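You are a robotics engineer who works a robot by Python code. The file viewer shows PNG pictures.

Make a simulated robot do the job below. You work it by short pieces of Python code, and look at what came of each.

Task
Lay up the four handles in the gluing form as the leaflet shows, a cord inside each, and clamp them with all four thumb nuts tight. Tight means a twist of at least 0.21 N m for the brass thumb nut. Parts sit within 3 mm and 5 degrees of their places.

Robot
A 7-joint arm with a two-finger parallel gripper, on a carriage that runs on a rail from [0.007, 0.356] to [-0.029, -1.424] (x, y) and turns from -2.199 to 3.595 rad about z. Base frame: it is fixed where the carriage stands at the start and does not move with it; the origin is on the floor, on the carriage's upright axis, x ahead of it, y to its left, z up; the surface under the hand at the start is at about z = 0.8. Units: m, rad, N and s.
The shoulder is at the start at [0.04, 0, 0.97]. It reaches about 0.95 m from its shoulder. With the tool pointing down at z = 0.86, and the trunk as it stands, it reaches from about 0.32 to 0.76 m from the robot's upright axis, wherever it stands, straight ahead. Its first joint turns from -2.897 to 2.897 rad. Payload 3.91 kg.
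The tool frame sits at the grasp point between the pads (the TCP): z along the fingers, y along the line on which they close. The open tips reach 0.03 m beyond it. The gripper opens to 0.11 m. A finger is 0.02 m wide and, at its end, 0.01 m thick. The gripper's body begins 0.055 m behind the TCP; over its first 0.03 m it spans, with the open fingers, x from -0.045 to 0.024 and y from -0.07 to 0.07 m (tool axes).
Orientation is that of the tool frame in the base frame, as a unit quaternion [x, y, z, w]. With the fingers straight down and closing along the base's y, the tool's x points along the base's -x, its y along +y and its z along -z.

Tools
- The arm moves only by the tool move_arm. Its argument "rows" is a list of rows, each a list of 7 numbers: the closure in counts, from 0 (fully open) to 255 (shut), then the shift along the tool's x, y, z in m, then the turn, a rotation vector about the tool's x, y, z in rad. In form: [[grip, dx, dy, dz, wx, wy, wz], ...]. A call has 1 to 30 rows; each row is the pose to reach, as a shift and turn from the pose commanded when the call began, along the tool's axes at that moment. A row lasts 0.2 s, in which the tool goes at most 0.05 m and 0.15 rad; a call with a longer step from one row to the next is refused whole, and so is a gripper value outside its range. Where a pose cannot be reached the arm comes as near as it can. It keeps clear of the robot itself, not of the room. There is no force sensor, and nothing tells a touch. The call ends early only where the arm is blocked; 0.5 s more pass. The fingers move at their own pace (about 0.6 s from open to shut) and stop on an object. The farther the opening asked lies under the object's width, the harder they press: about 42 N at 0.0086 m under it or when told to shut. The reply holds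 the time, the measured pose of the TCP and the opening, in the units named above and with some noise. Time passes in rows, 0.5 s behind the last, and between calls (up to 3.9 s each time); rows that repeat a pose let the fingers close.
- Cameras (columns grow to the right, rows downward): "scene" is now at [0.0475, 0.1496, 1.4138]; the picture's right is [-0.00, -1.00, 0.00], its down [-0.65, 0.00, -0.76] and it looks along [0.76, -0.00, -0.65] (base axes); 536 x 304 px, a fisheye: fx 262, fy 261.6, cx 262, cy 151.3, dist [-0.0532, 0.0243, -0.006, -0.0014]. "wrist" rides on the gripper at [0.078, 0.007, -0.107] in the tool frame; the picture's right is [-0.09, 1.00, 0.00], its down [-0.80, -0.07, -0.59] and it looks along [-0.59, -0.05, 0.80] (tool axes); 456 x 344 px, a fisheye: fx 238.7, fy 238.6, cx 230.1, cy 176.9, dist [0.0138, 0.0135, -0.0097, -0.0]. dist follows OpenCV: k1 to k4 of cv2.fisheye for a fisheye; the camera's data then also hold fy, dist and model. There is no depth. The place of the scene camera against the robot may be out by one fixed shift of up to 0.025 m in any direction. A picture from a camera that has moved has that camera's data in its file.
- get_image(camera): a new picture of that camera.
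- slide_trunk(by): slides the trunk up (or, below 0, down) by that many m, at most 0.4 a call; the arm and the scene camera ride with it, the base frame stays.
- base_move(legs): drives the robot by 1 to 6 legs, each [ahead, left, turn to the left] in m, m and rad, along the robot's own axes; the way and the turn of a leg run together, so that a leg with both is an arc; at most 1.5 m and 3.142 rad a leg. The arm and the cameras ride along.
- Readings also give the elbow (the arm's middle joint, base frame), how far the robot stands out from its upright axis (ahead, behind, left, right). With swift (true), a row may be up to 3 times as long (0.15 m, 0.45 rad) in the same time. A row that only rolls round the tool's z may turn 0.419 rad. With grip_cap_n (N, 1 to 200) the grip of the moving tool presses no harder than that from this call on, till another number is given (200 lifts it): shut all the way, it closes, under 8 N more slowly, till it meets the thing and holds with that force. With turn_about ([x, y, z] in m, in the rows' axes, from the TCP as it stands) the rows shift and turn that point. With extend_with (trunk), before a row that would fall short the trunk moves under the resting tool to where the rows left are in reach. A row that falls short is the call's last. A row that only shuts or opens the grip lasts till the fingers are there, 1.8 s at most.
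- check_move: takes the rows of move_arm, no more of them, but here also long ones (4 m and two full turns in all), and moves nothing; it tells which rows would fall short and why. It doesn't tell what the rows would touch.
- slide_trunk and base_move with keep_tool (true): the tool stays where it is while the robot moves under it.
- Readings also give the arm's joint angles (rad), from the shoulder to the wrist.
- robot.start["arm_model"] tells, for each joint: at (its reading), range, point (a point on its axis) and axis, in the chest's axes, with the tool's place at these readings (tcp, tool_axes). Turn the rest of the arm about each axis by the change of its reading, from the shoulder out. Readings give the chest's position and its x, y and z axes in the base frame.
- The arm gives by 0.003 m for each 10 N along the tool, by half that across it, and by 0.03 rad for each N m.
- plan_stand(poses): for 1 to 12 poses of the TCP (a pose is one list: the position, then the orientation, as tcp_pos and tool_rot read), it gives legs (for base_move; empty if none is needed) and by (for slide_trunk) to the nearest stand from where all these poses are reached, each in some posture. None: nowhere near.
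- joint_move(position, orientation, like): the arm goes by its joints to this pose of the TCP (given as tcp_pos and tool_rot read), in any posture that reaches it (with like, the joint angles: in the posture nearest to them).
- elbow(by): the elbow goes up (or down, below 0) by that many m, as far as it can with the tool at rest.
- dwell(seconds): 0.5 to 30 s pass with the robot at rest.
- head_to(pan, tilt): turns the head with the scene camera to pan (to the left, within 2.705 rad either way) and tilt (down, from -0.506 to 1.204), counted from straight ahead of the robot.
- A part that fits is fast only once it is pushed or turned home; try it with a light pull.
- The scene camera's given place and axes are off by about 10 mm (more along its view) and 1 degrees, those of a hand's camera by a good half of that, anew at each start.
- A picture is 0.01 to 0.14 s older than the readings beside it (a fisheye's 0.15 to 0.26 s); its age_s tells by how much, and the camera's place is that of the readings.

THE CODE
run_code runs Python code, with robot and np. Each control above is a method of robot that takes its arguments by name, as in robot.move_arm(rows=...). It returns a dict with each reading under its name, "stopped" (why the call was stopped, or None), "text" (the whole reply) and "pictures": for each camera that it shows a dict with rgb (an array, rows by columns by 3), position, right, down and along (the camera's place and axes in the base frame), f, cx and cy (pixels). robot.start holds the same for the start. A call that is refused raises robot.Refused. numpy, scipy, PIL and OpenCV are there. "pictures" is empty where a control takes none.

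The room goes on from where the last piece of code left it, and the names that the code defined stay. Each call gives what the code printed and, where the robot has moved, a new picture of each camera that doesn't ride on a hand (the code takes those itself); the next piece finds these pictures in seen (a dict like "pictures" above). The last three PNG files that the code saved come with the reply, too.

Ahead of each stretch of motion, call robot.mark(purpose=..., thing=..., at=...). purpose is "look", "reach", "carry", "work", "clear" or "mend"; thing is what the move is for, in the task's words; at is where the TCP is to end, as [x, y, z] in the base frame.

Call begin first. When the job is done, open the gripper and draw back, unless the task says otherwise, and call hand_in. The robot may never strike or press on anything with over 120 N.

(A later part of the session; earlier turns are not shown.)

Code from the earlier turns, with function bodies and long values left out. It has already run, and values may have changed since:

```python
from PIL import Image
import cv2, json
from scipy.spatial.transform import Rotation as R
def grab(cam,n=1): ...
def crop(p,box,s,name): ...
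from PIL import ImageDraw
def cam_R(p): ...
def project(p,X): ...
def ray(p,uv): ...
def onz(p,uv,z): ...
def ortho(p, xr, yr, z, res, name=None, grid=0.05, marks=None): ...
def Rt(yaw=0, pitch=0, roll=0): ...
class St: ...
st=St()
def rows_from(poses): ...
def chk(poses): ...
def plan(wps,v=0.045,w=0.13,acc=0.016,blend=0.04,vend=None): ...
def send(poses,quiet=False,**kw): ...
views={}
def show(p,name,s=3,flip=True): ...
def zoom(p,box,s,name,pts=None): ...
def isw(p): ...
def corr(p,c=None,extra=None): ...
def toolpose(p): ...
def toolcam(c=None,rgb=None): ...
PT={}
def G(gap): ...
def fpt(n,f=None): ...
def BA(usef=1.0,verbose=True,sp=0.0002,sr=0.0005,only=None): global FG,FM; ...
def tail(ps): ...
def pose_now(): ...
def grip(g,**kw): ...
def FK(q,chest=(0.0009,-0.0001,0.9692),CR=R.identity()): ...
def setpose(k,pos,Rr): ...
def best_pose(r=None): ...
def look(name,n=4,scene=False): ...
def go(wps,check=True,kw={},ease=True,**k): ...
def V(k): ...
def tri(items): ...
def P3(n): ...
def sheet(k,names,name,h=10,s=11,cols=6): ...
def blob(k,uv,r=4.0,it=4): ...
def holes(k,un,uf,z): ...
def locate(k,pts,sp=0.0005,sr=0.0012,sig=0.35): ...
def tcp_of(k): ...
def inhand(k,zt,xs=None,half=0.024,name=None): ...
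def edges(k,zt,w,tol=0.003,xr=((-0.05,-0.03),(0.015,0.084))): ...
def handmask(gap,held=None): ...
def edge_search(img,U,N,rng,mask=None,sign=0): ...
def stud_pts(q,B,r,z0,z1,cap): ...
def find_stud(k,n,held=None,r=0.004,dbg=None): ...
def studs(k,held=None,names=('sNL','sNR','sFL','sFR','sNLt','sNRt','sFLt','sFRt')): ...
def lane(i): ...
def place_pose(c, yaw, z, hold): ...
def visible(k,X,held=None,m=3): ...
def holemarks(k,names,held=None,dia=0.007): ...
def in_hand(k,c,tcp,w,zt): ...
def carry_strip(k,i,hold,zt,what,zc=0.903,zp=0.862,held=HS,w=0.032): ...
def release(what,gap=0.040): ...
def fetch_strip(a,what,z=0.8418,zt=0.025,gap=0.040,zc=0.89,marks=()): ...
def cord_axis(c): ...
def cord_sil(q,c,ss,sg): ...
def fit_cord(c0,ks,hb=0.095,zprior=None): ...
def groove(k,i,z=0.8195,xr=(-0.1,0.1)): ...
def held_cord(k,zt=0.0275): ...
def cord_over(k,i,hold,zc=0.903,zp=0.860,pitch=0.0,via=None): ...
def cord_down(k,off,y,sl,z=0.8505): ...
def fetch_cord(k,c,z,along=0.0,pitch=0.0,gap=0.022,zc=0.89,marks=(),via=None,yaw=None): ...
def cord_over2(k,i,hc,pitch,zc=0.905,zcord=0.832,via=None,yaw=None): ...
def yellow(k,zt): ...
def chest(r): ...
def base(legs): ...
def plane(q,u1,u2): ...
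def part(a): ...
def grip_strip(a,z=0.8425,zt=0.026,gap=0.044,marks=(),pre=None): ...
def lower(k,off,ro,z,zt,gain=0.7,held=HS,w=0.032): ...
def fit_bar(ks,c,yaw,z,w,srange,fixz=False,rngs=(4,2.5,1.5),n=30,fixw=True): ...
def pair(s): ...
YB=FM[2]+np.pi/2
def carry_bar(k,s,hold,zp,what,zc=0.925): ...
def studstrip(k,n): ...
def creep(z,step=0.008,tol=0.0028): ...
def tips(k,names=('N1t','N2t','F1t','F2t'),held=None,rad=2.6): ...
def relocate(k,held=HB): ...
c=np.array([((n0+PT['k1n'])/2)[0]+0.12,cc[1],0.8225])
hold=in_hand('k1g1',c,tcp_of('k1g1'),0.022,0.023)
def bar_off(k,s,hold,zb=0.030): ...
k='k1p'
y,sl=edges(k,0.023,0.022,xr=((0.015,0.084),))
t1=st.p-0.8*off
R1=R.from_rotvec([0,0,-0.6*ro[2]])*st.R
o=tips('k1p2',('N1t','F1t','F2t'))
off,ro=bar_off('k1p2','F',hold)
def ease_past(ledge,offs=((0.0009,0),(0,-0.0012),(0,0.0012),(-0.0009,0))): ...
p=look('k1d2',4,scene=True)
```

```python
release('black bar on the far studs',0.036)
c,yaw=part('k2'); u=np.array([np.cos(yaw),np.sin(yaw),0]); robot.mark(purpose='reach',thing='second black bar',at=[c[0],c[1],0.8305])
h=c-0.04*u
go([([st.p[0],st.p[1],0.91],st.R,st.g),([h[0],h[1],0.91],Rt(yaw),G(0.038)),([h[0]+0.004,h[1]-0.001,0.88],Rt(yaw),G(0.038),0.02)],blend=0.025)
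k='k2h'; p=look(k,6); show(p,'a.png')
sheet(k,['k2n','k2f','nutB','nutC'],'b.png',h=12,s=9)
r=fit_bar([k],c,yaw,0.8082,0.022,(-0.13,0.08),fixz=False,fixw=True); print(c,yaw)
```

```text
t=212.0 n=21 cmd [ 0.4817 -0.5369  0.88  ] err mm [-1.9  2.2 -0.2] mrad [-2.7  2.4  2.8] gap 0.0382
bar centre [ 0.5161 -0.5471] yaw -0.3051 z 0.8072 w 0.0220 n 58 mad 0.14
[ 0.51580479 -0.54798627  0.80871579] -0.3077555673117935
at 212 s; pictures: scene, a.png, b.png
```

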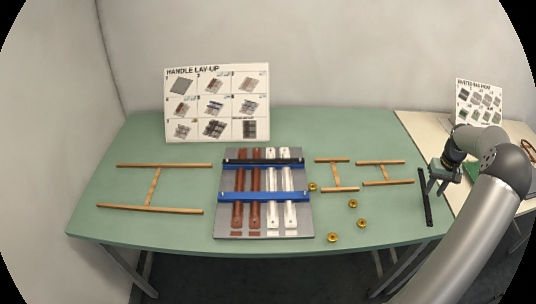

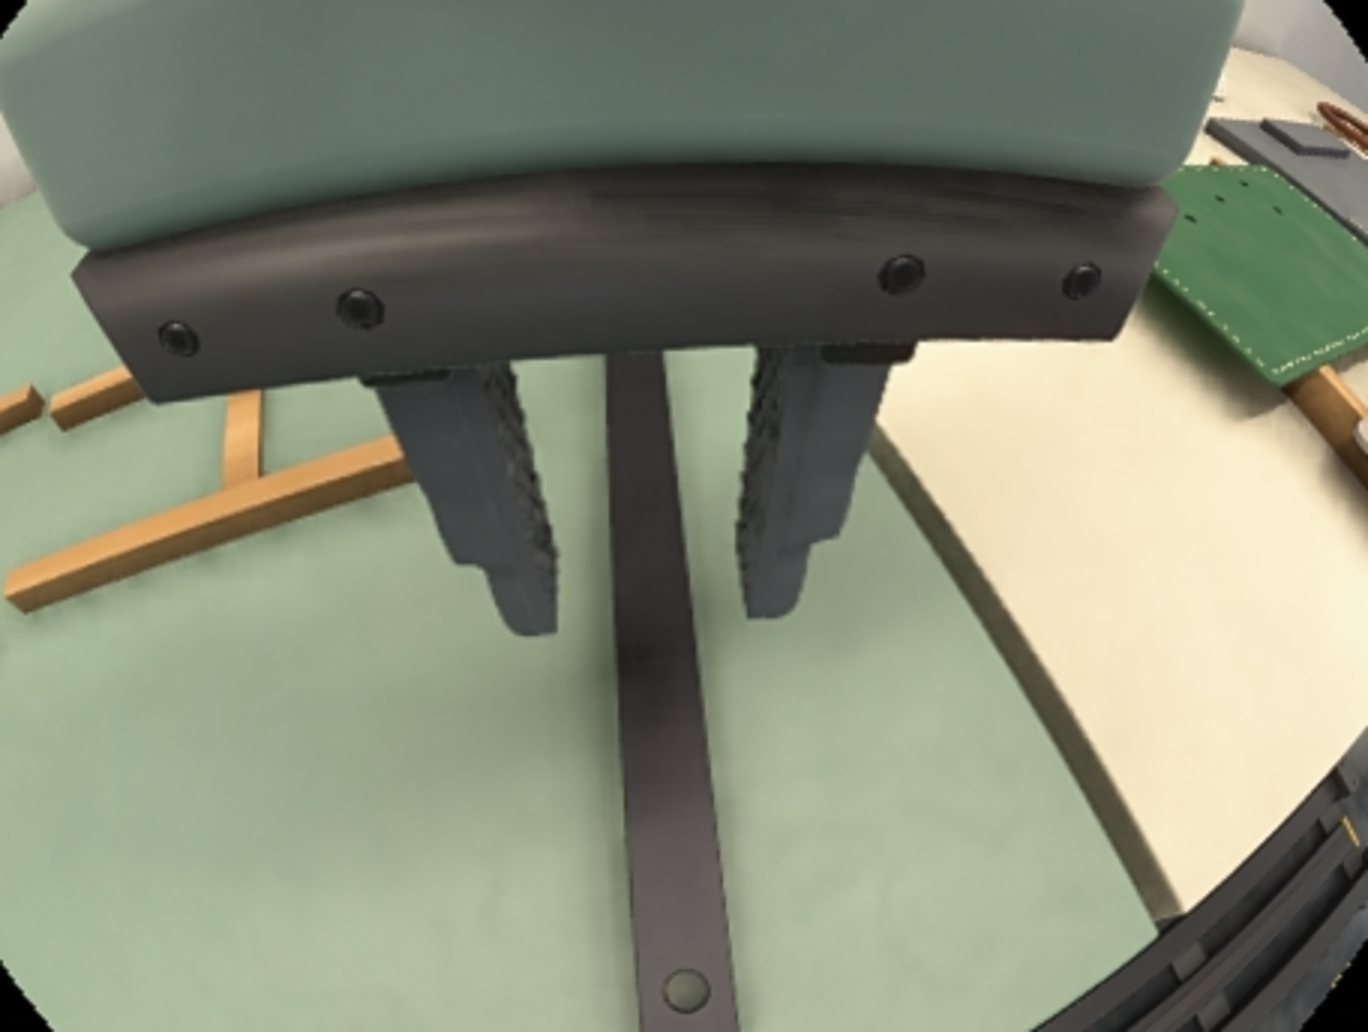

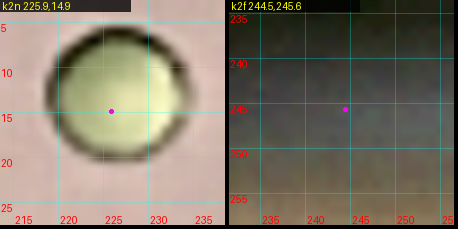

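```python
cc,yaw,_,_=r; u=np.array([np.cos(yaw),np.sin(yaw),0]); n0=onz(V('k2h'),(226.7,12.9),0.8078); print(n0,PT['k2n'])
c=n0+0.12*u; g1=np.array([c[0]+0.0008,c[1]-0.001,0.8303])
go([(g1+[0,0,0.025],Rt(yaw),G(0.038)),(g1,Rt(yaw),G(0.038),0.01)],blend=0.015); b0=best_pose()
grip(255,grip_cap_n=40)
k='k2g1'; p=look(k,6); show(p,'a.png',2); b1=best_pose(); setpose(k,(b0[0]+b1[0])/2,b1[1]); hold=in_hand(k,c,tcp_of(k),0.022,0.023)
ia=ortho(V('k2h'),(0.55,0.71),(-0.55,-0.3),0.814,0.0003,'b.png',grid=0.02); ib=ortho(V(k),(0.55,0.71),(-0.55,-0.3),0.814,0.0003,'c.png',grid=0.02)
def railx(im):
    a=im[:,:,0].astype(float)-im[:,:,1]; j0,j1=int((-0.3+0.40)/0.0003),int((-0.3+0.46)/0.0003); pr=a[:,j0:j1].mean(1); g=np.gradient(cv2.GaussianBlur(pr[:,None],(0,0),2)[:,0]); xs=0.71-0.0003*np.arange(len(pr)); m=(xs>0.58)&(xs<0.60)
    return xs[m][g[m].argmax()]
print(railx(ia),railx(ib),railx(ortho(V('k1h'),(0.55,0.71),(-0.55,-0.3),0.814,0.0003)))
```

```text
[ 0.40032372 -0.51061937  0.8078    ] [ 0.40144289 -0.51163582  0.80871579]
t=213.5 n=7 cmd [ 0.5156 -0.5477  0.8303] err mm [-0.3  2.1 -0.8] mrad [-1.2  2.7  0.8] gap 0.0382
t=214.1 n=1 tcp [0.515, -0.5476, 0.8291] err mm [-0.6  0.1 -1.2] rot mrad [0.3 2.  2.1] gap 0.0216 stop None
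k2g1 edges y0 mm [ 11.26 -10.82] slope mrad [ 1.7 -2.1] mad [0.07 0.02] width 22.08
hold x 0.48 y 0.22 mm, slope -0.2 mrad; tcp [ 0.5156 -0.5459  0.8295]
0.5858 0.5864 0.5882
at 214 s; pictures: scene, a.png, b.png, c.png
```

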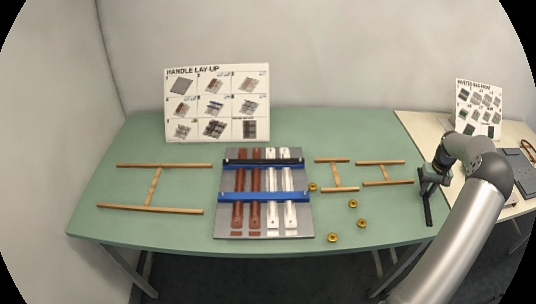

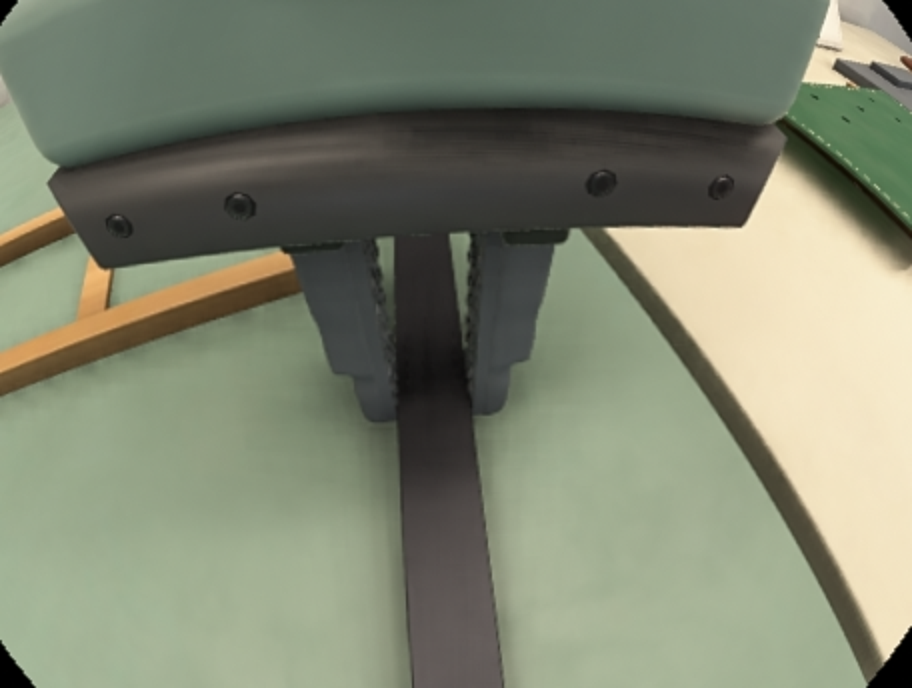

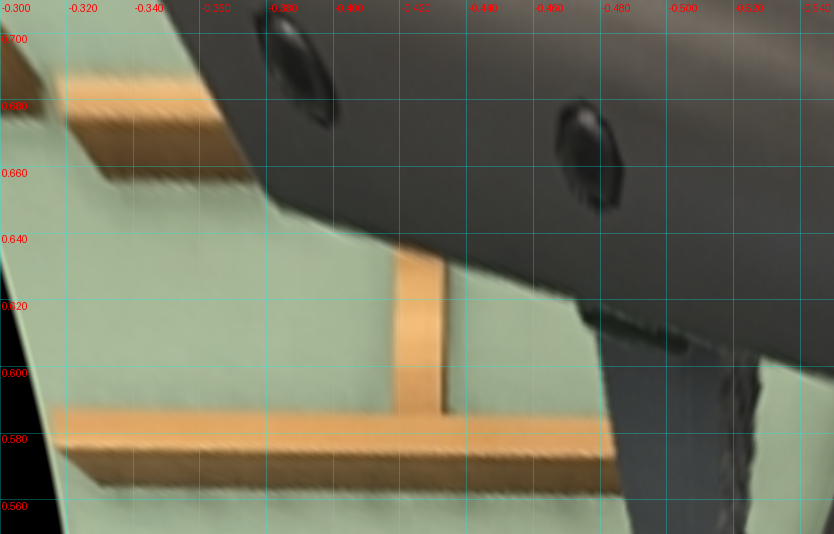

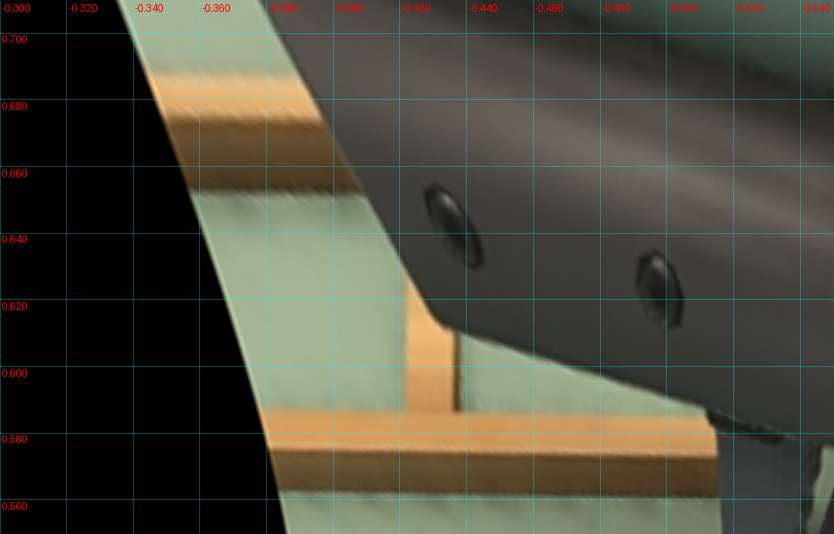

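```python
hold['x']=0.0002
k='k2p'; p=carry_bar(k,'N',hold,0.8945,'second black bar to the near studs',zc=0.922); show(p,'a.png',2)
y,sl=edges(k,0.0222,0.022,xr=((0.015,0.084),))
o=tips(k); print(o); locate(k,o,0.0007,0.003); off,ro=bar_off(k,'N',hold)
sheet(k,['N1t','N2t','N3t','N4t','F1t','F2t'],'b.png',h=12,s=9); crop(views[k+'_s'],(195,125,330,235),9,'c.png')
```

```text
t=219.0 n=24 cmd [0.531  0.0159 0.8945] err mm [-1.7  0.6  0.1] mrad [-1.2  3.5  0.3] gap 0.0216
k2p edges y0 mm [ 10.81 -12.27] slope mrad [ 3.6 -0.7] mad [0.06 0.02] width 23.08
{'N1t': (325.07, 191.61), 'N2t': (333.39, 147.06), 'F1t': (55.08, 207.0), 'F2t': (35.2, 173.74)}
k2p shift [ 0.2 -0.5  0.1 -0.5 -0.8 -1.4] res [ 0.1  0.1 -0.1 -0.1  0.   0.1 -0.1 -0.2]
holes minus stud tops mm: left [-1.33 -0.16  5.01] right [-1.51  0.06  5.41]
at 219 s; pictures: scene, a.png, b.png, c.png
```

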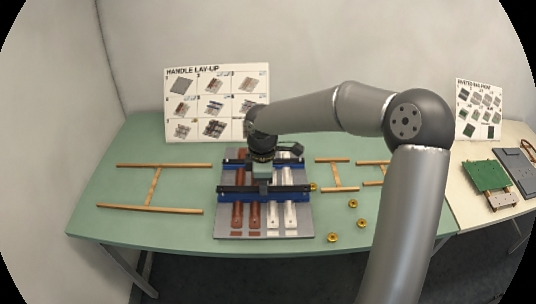

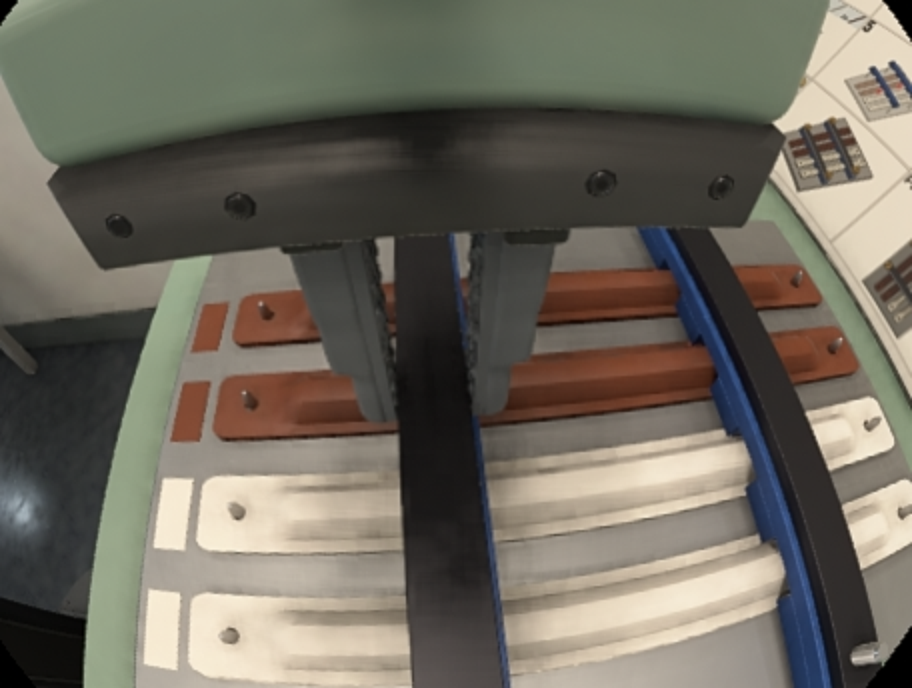

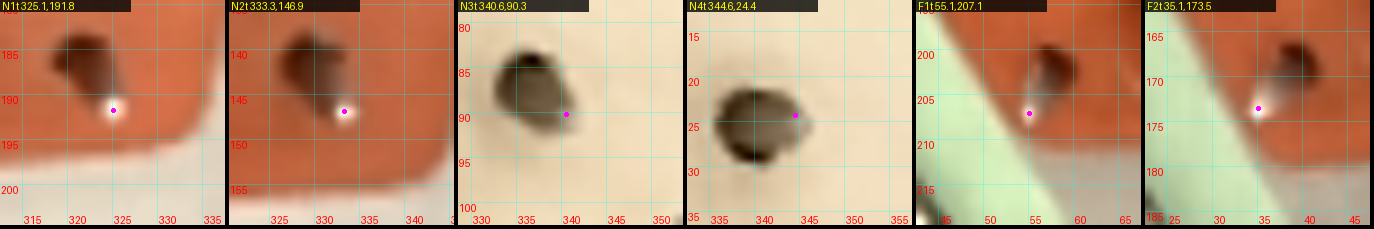

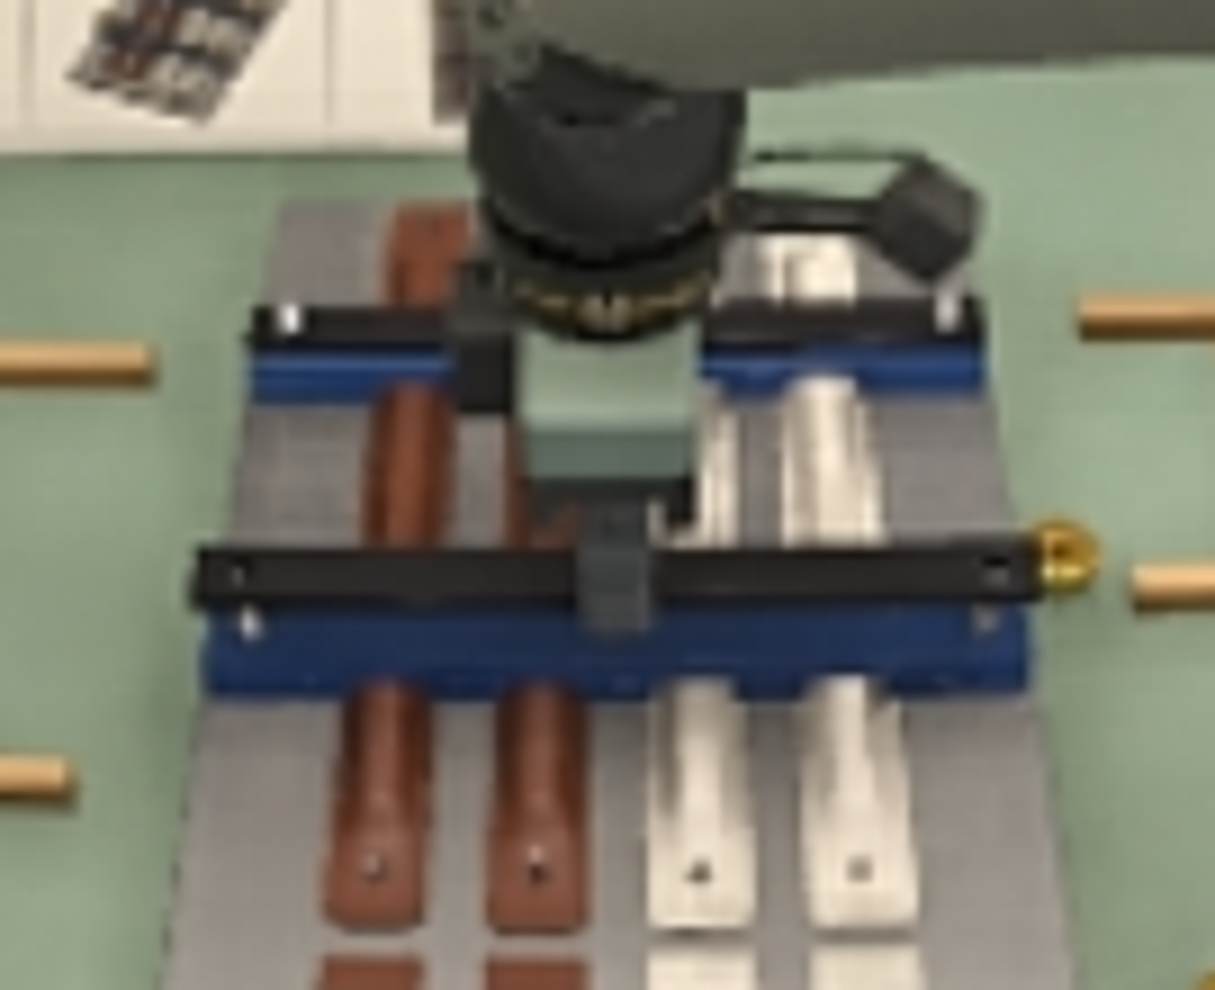

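```python
o.update(N3t=(340.9,91.0),N4t=(345.0,25.3)); locate(k,o,0.0007,0.003); off,ro=bar_off(k,'N',hold)
t1=st.p-0.8*off; R1=R.from_rotvec([0,0,-0.6*ro[2]])*st.R
go([(t1+[0,0,-0.002],R1,255,0.003),([t1[0],t1[1],0.882],R1,255,0.004)],blend=0.001)
p=look('k2p2',4); o=tips('k2p2'); print(o); locate('k2p2',o,0.0007,0.0015); off,ro=bar_off('k2p2','N',hold)
ok=False
if best_pose()[0][2]-st.p[2]<0.0025:
    t1=st.p-0.7*off; send([(t1+[0,0,-0.003],R.from_rotvec(-0.5*ro)*st.R,255),(t1+[0,0,-0.007],R.from_rotvec(-0.5*ro)*st.R,255)],quiet=True); ok=creep(0.8675); print(ok)
p=look('k2d',4,scene=True); crop(views['k2d_s'],(195,125,330,235),9,'c.png'); show(p,'a.png',2)
```

```text
k2p shift [ 0.8 -1.   0.2  0.1  0.2  0.3] res [ 0.   0.3  0.   0.2  0.1  0.1  0.  -0.2 -0.1 -0.2 -0.  -0.2]
holes minus stud tops mm: left [-1.23 -0.52  5.23] right [-1.  -0.3  5.5]
t=220.4 n=6 cmd [0.5319 0.0162 0.882 ] err mm [-0.5  0.2  0.5] mrad [-1.3  3.8 -0.2] gap 0.0216
{'N1t': (331.16, 198.71), 'N2t': (341.21, 152.99), 'F2t': (30.21, 179.26)}
k2p2 shift [ 0.6  0.2  0.4  0.4 -0.5 -0.3] res [ 0.1  0.1 -0.2 -0.  -0.1  0. ]
holes minus stud tops mm: left [ 1.06  0.7  -6.69] right [ 0.88  0.92 -6.46]
cmd z 0.8675 tcp [0.5309 0.0159 0.8697] err [-0.4  0.2  2.2] [-0.8  0.3  0.3]
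True
at 222 s; pictures: scene, c.png, a.png
```

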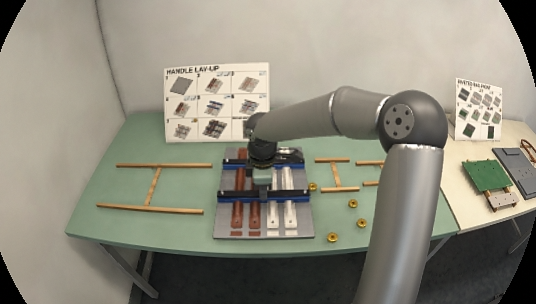

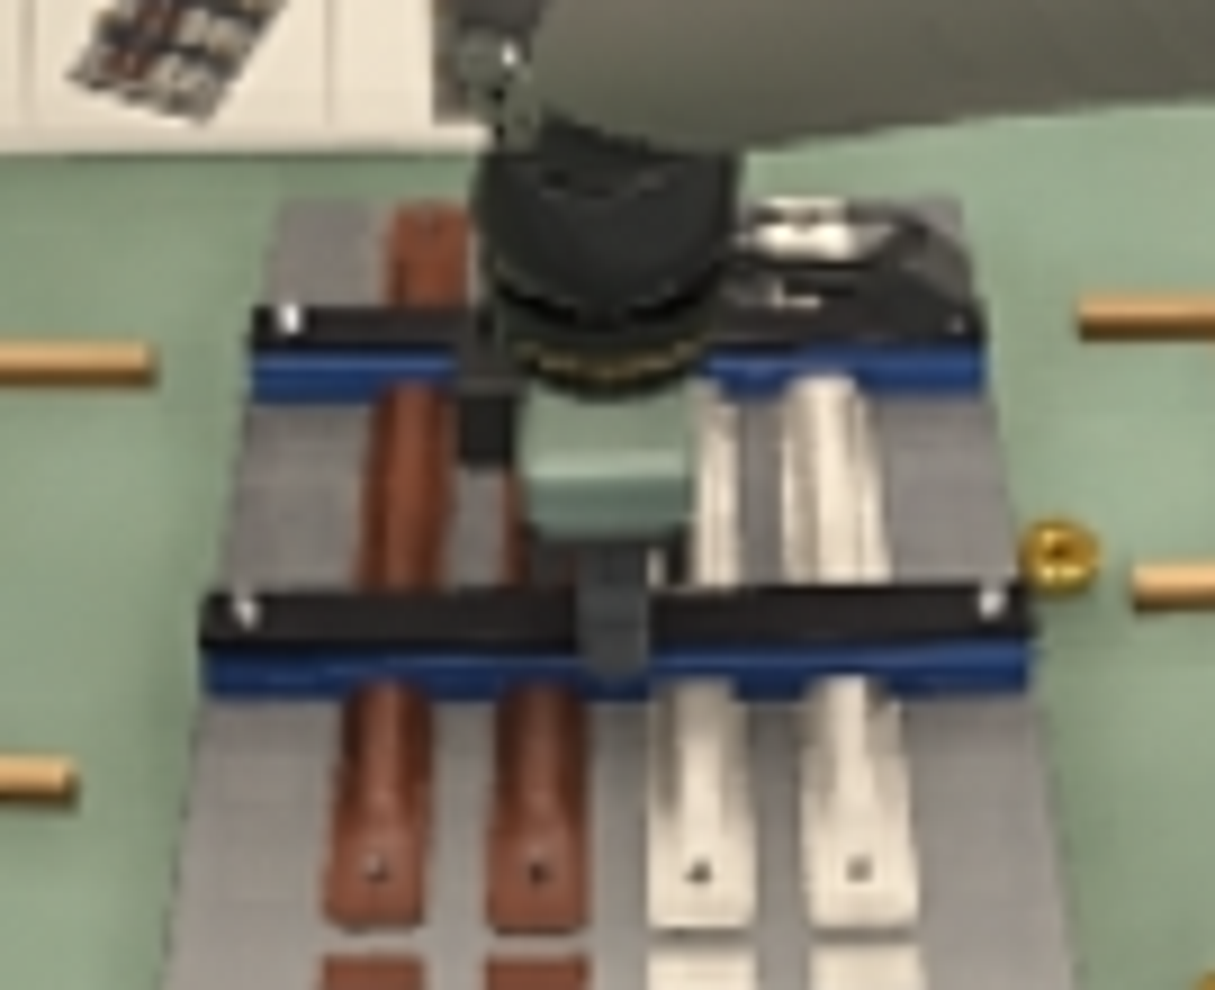

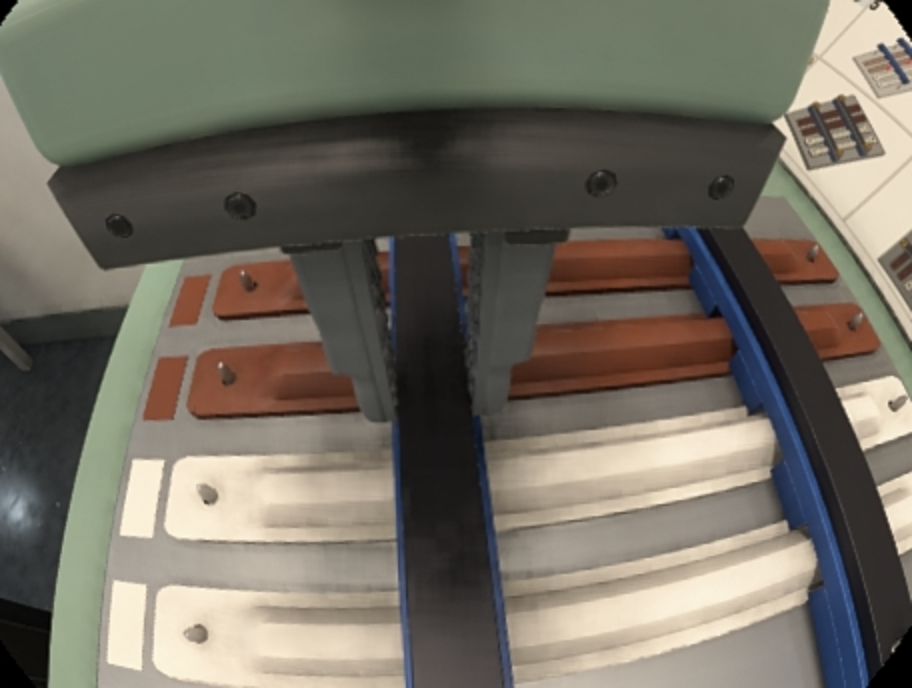

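```python
def nutview(k,n,h=30,s=7):
    u=project(V(k),PT[n]-[0,0,0.006]); x0,y0=int(u[0])-h,int(u[1])-h
    im=Image.fromarray(views[k]['rgb']).crop((x0,y0,x0+2*h,y0+2*h)).resize((2*h*s,)*2,Image.BICUBIC); d=ImageDraw.Draw(im)
    th=np.linspace(0,2*np.pi,25)
    for z,col in((PT[n][2],(255,0,255)),(0.80,(0,255,255))):
        U=project(V(k),np.c_[PT[n][0]+0.015*np.cos(th),PT[n][1]+0.015*np.sin(th),np.full(25,z)]); 
        for a in U: x,y=(a[0]-x0+.5)*s,(a[1]-y0+.5)*s; d.ellipse([x-1,y-1,x+1,y+1],fill=col)
    return np.array(im)
ims=[nutview(k,n) for k,n in(('C4g','nutD'),('C4g','nutB'),('L4d','nutA'),('C3g','nutA'),('k1h','nutB'),('L1p','nutA'))]
Image.fromarray(np.concatenate([np.concatenate(ims[:3],1),np.concatenate(ims[3:],1)],0)).save('a.png')
print(st.last['text']); print({n:PT[n] for n in('nutA','nutB','nutC','nutD')})
```

```text
clock: 221.8
tcp_pos: [0.5309, 0.0151, 0.8704]
tool_rot: [-0.7, 0.714, -0.001, -0.001]
finger_gap: 0.0216
joint angles: [0.346, 0.661, 0.838, 1.787, -0.588, 0.965, -0.81]
elbow: [0.2861, -0.1816, 1.2533]
joints allow a turn about the tool's z of: [5.061, -2.618]
trunk travel left (down, up): [-0.415, 0.175]
robot x, y, heading: [-0.0011, -0.1243, 0.003]
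stands out: [0.592, 0.209, 0.692, 1.513]
chest position: [-0.0018, -0.1217, 0.9688]
chest axes: [[1.0, 0.0039, 0.0002], [-0.0039, 1.0, 0.0001], [-0.0002, -0.0001, 1.0]]
head pan, tilt: [-0.003, 0.71]
{'nutA': array([ 0.58251171, -0.14043926,  0.81486358]), 'nutB': array([ 0.5049195 , -0.25775547,  0.81509461]), 'nutC': array([ 0.43034047, -0.26764735,  0.81415226]), 'nutD': array([ 0.39221562, -0.17006091,  0.81438276])}
at 222 s; pictures: a.png
```

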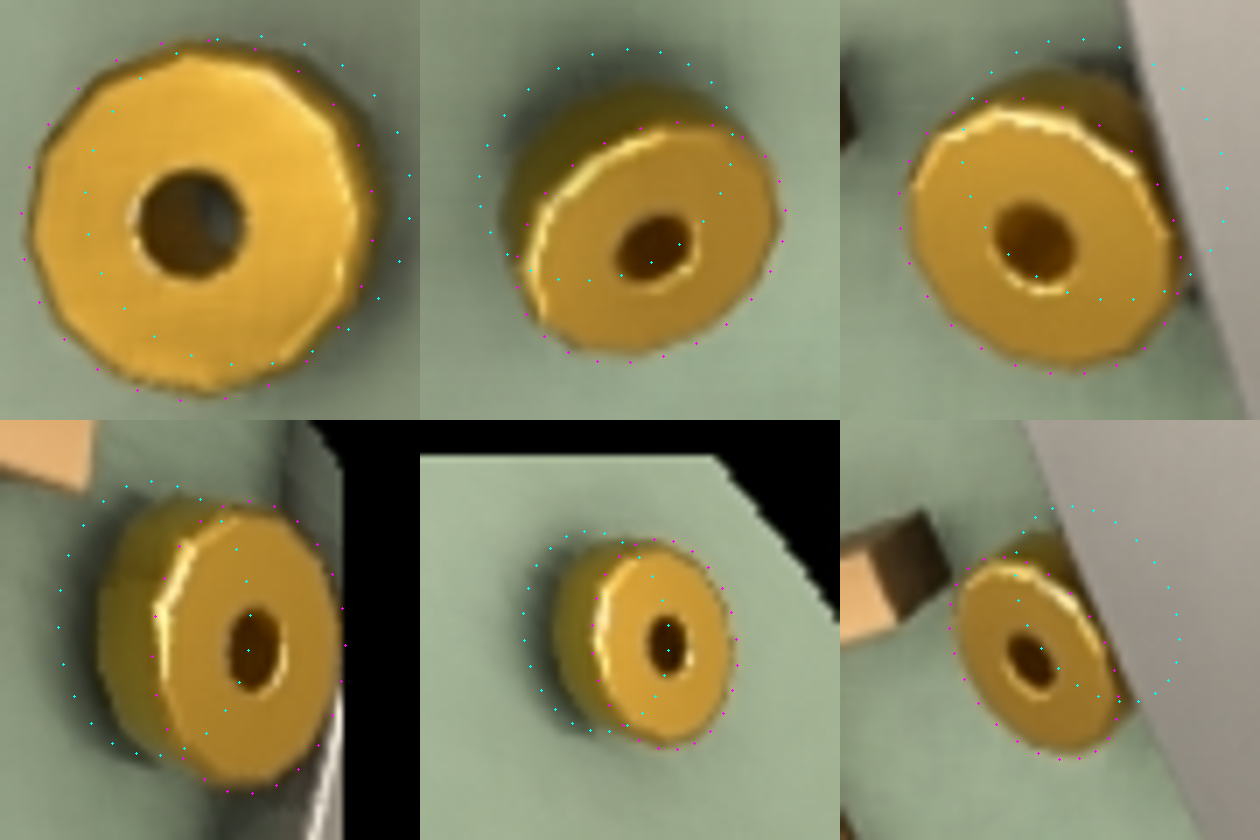

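```python
release('black bar on the near studs',0.036)
n=PT['nutA']; g1=np.array([n[0]+0.0004,n[1]-0.0008,0.8342]); robot.mark(purpose='reach',thing='brass thumb nut beside the form',at=list(g1))
go([([st.p[0],st.p[1],0.905],st.R,st.g),([g1[0],g1[1],0.905],Rt(YB),G(0.042)),(g1,Rt(YB),G(0.042),0.014)],blend=0.022)
k='nA0'; p=look(k,6); show(p,'a.png')
def nutmap(k,zt,name,half=0.03,res=0.0001,marks=()):
    q=toolcam(rgb=views[k]['rgb']); xs=np.arange(-half,half,res); ys=np.arange(half,-half,-res); X,Y=np.meshgrid(xs,ys,indexing='ij')
    uv=project(q,np.stack([X,Y,np.full_like(X,zt)],-1)).astype(np.float32); im=cv2.remap(q['rgb'],uv[...,0],uv[...,1],cv2.INTER_CUBIC)
    if name:
        I=Image.fromarray(im); d=ImageDraw.Draw(I,'RGBA'); c=half/res
        d.line([(c,0),(c,2*c)],fill=(0,255,255,110)); d.line([(0,c),(2*c,c)],fill=(0,255,255,110))
        for r_ in(0.0043,0.0148): d.ellipse([c-r_/res,c-r_/res,c+r_/res,c+r_/res],outline=(255,0,255,150))
        I.save(name)
    return im
nutmap(k,tcp_of(k)[0][2]-0.8145,'b.png')
```

```text
t=225.3 n=13 cmd [ 0.5829 -0.1412  0.8342] err mm [ 0.6  0.5 -0.2] mrad [-0.5 -2.2 -0.7] gap 0.0417
at 225 s; pictures: scene, a.png, b.png
```

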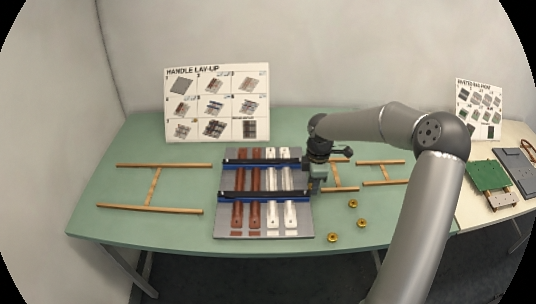

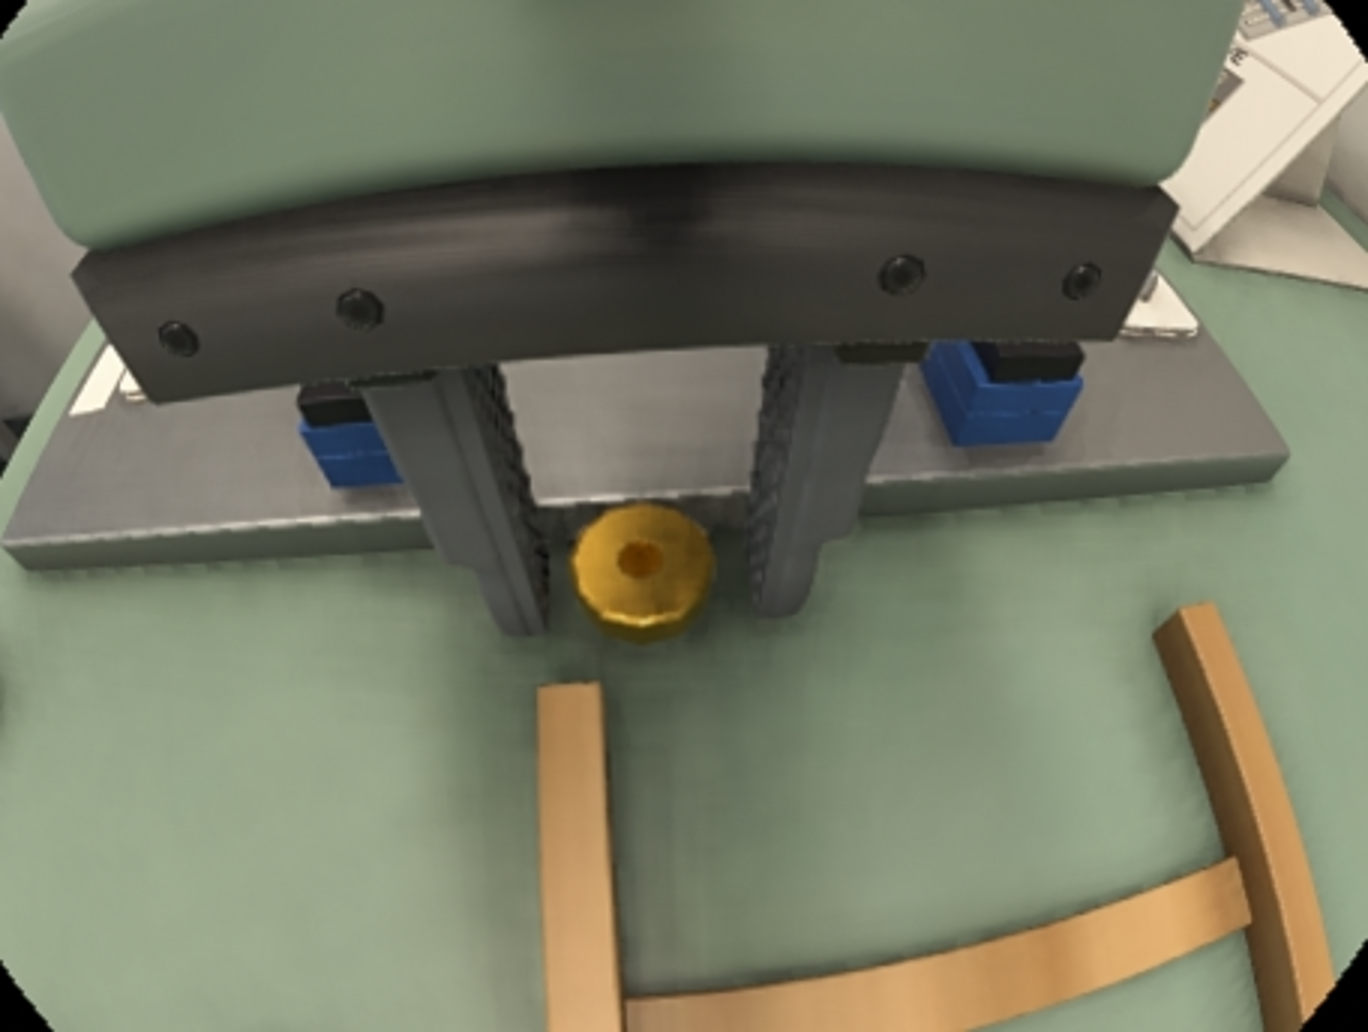

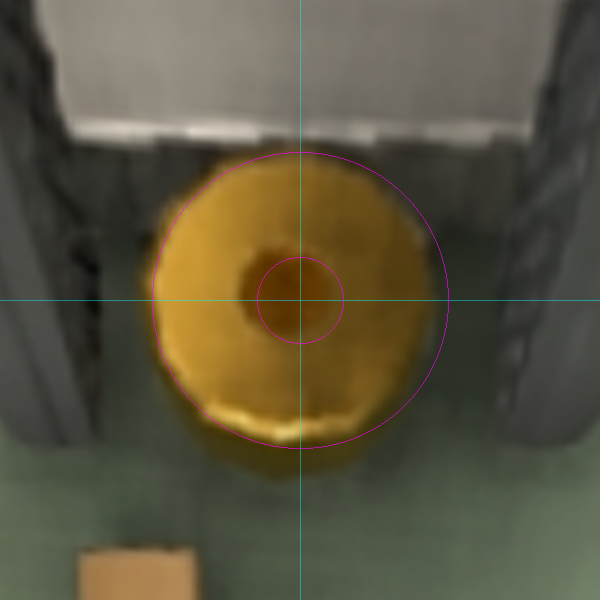

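```python
grip(255,grip_cap_n=15)
k='nA1'; p=look(k,6); zt=tcp_of(k)[0][2]-0.8145; print(zt); nutmap(k,zt,'c.png')
S=fpt('sNRt'); print(S)
robot.mark(purpose='carry',thing='brass thumb nut to the near right stud',at=[S[0],S[1],0.89])
go([([st.p[0],st.p[1],0.905],Rt(YB+0.25),255),([S[0],S[1]-0.0005,0.912],Rt(3.05),255),([S[0],S[1]-0.0005,0.902],Rt(3.1),255,0.01)],blend=[0.02,0.01],v=0.04,w=0.14)
k='nAp'; p=look(k,6,scene=True); show(p,'a.png'); print(st.last['text']); nutmap(k,zt,'b.png')
```

```text
t=226.8 n=1 tcp [0.5839, -0.1409, 0.8333] err mm [ 1.   0.3 -0.9] rot mrad [-2.9 -2.8 -0.6] gap 0.0293 stop None
0.01947314939748057
[ 0.52845925 -0.10439963  0.85946857]
t=230.7 n=17 cmd [ 0.5285 -0.1049  0.902 ] err mm [-0.8  0.7 -1.2] mrad [-2.5  0.3 -3.9] gap 0.0293
clock: 230.7
tcp_pos: [0.5279, -0.1043, 0.9006]
tool_rot: [1.0, -0.023, 0.0, 0.001]
finger_gap: 0.0293
joint angles: [0.829, 0.777, 1.232, 1.841, -0.815, 1.145, -2.395]
elbow: [0.2492, -0.3007, 1.2304]
joints allow a turn about the tool's z of: [6.283, -0.873]
trunk travel left (down, up): [-0.415, 0.175]
robot x, y, heading: [-0.0011, -0.1243, 0.003]
stands out: [0.633, 0.209, 0.692, 1.513]
chest position: [-0.0021, -0.1228, 0.9693]
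chest axes: [[1.0, 0.0039, -0.0001], [-0.0039, 1.0, 0.0], [0.0001, 0.0, 1.0]]
head pan, tilt: [-0.003, 0.71]
at 231 s; pictures: scene, c.png, a.png, b.png
```

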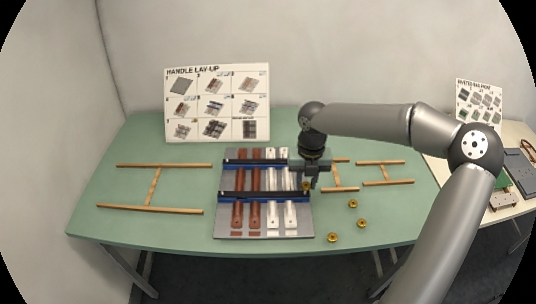

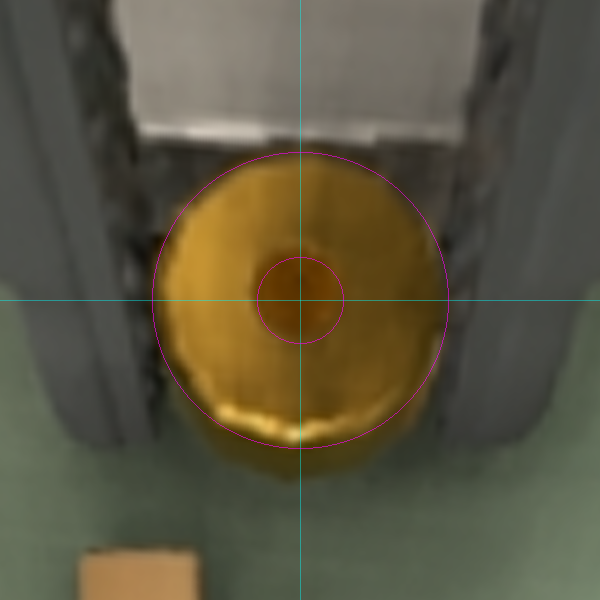

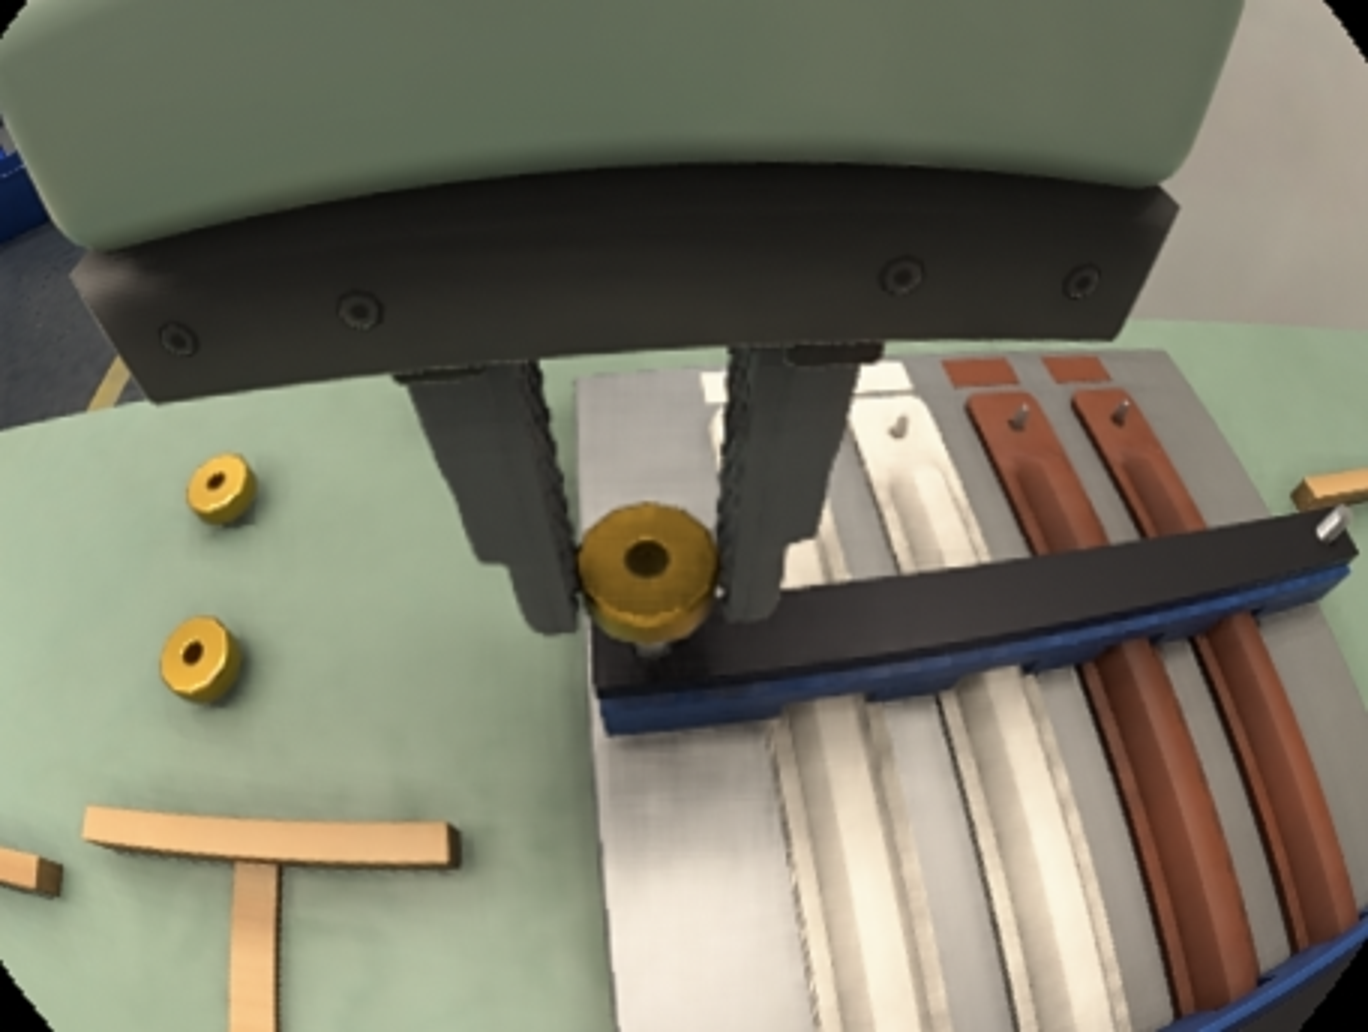

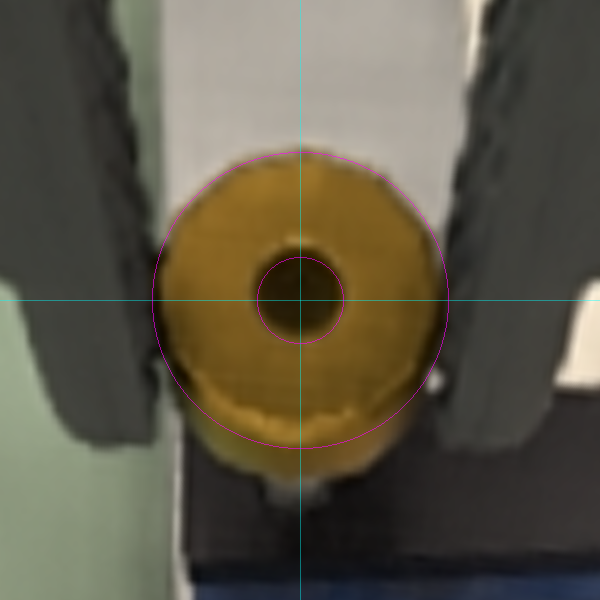

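```python
k='nAp'; o=tips(k,('N1t','N2t')); o.update(holemarks(k,['nutB','nutC'],dia=0.008)); print(o)
sheet(k,['N1t','N2t','N3t','nutB','nutC','sNLt'],'b.png',h=12,s=9)
a,A=locate(k,o,0.0007,0.002); hn=np.array([-0.0009,0.0001,0.034]); print('nut bottom minus stud top',np.round((a+A.apply(hn)-S)*1000,2))
th=np.linspace(0,2*np.pi,30); ring=lambda z,r:np.c_[S[0]+r*np.cos(th),S[1]+r*np.sin(th),np.full(30,z)]
zoom(views[k],(205,100,275,185),12,'a.png',pts=np.r_[project(V(k),ring(0.8475,0.004)),project(V(k),ring(0.8594,0.003))])
```

```text
{'N1t': (80.01, 209.08), 'N2t': (113.83, 207.67), 'nutB': (391.12, 125.71), 'nutC': (383.5, 183.03)}
nAp shift [ 0.6 -0.   1.5  0.6 -0.3  0.1] res [-0.   0.2 -0.2 -0.1  0.3  0.2 -0.  -0.4]
nut bottom minus stud top [-1.09  0.17  8.74]
at 231 s; pictures: b.png, a.png
```

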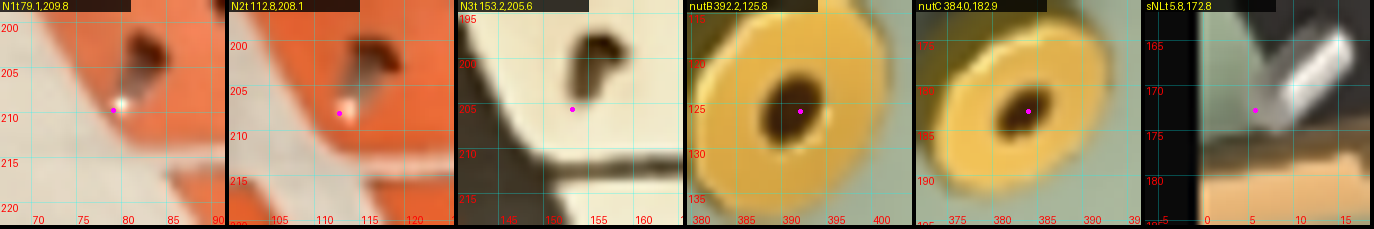

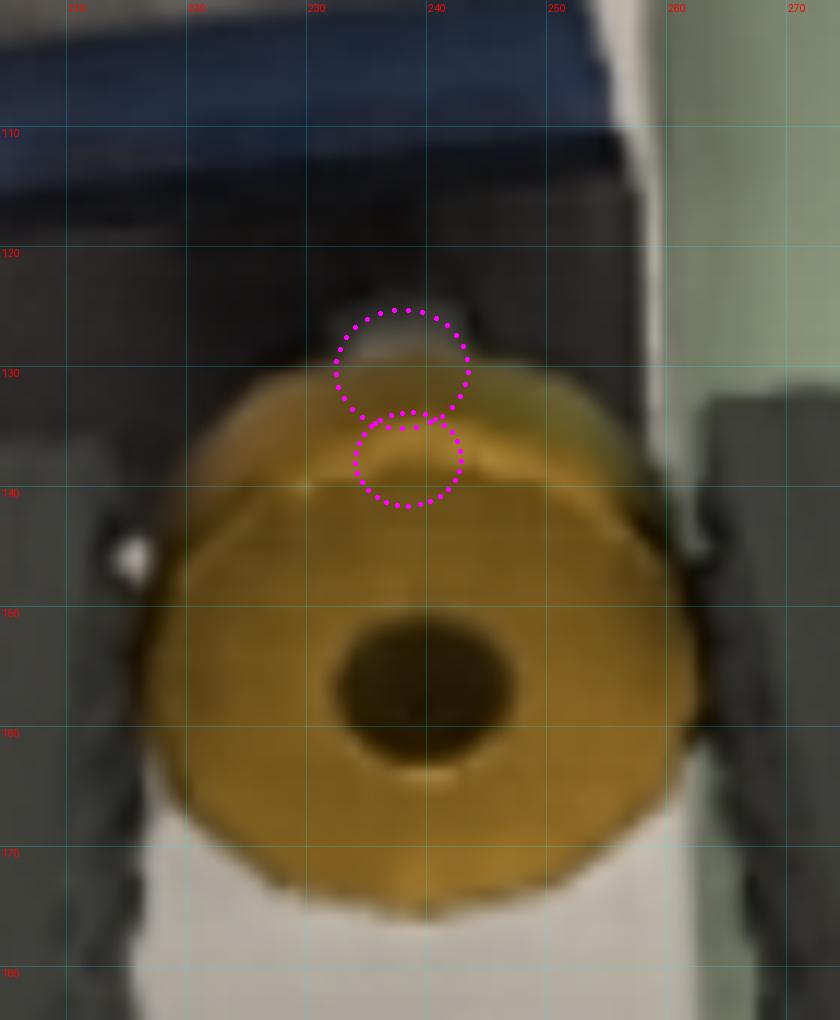

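```python
t1=st.p+[0.0009,-0.0002,0]
go([(t1+[0,0,-0.004],st.R,255,0.004),([t1[0],t1[1],0.8905],st.R,255,0.004)],blend=0.001,ease=False)
print(creep(0.880,step=0.0025,tol=0.0018))
k='nAs'; p=look(k,6,scene=True); show(p,'a.png',2); nutmap(k,zt,'b.png')
```

```text
t=231.7 n=3 cmd [ 0.5294 -0.1051  0.8905] err mm [-1.1 -0.1 -0.5] mrad [-1.4 -0.  -4.5] gap 0.0293
cmd z 0.8880 tcp [ 0.5291 -0.105   0.8885] err [-0.3  0.1  0.5] [-1.7 -0.2 -4.4]
cmd z 0.8855 tcp [ 0.5291 -0.1046  0.8867] err [-0.3  0.5  1.2] [-1.1 -0.1 -4.8]
cmd z 0.8830 tcp [ 0.529  -0.1043  0.8865] err [-0.4  0.8  3.5] [-1.2  0.2 -3.9]
False
at 233 s; pictures: scene, a.png, b.png
```

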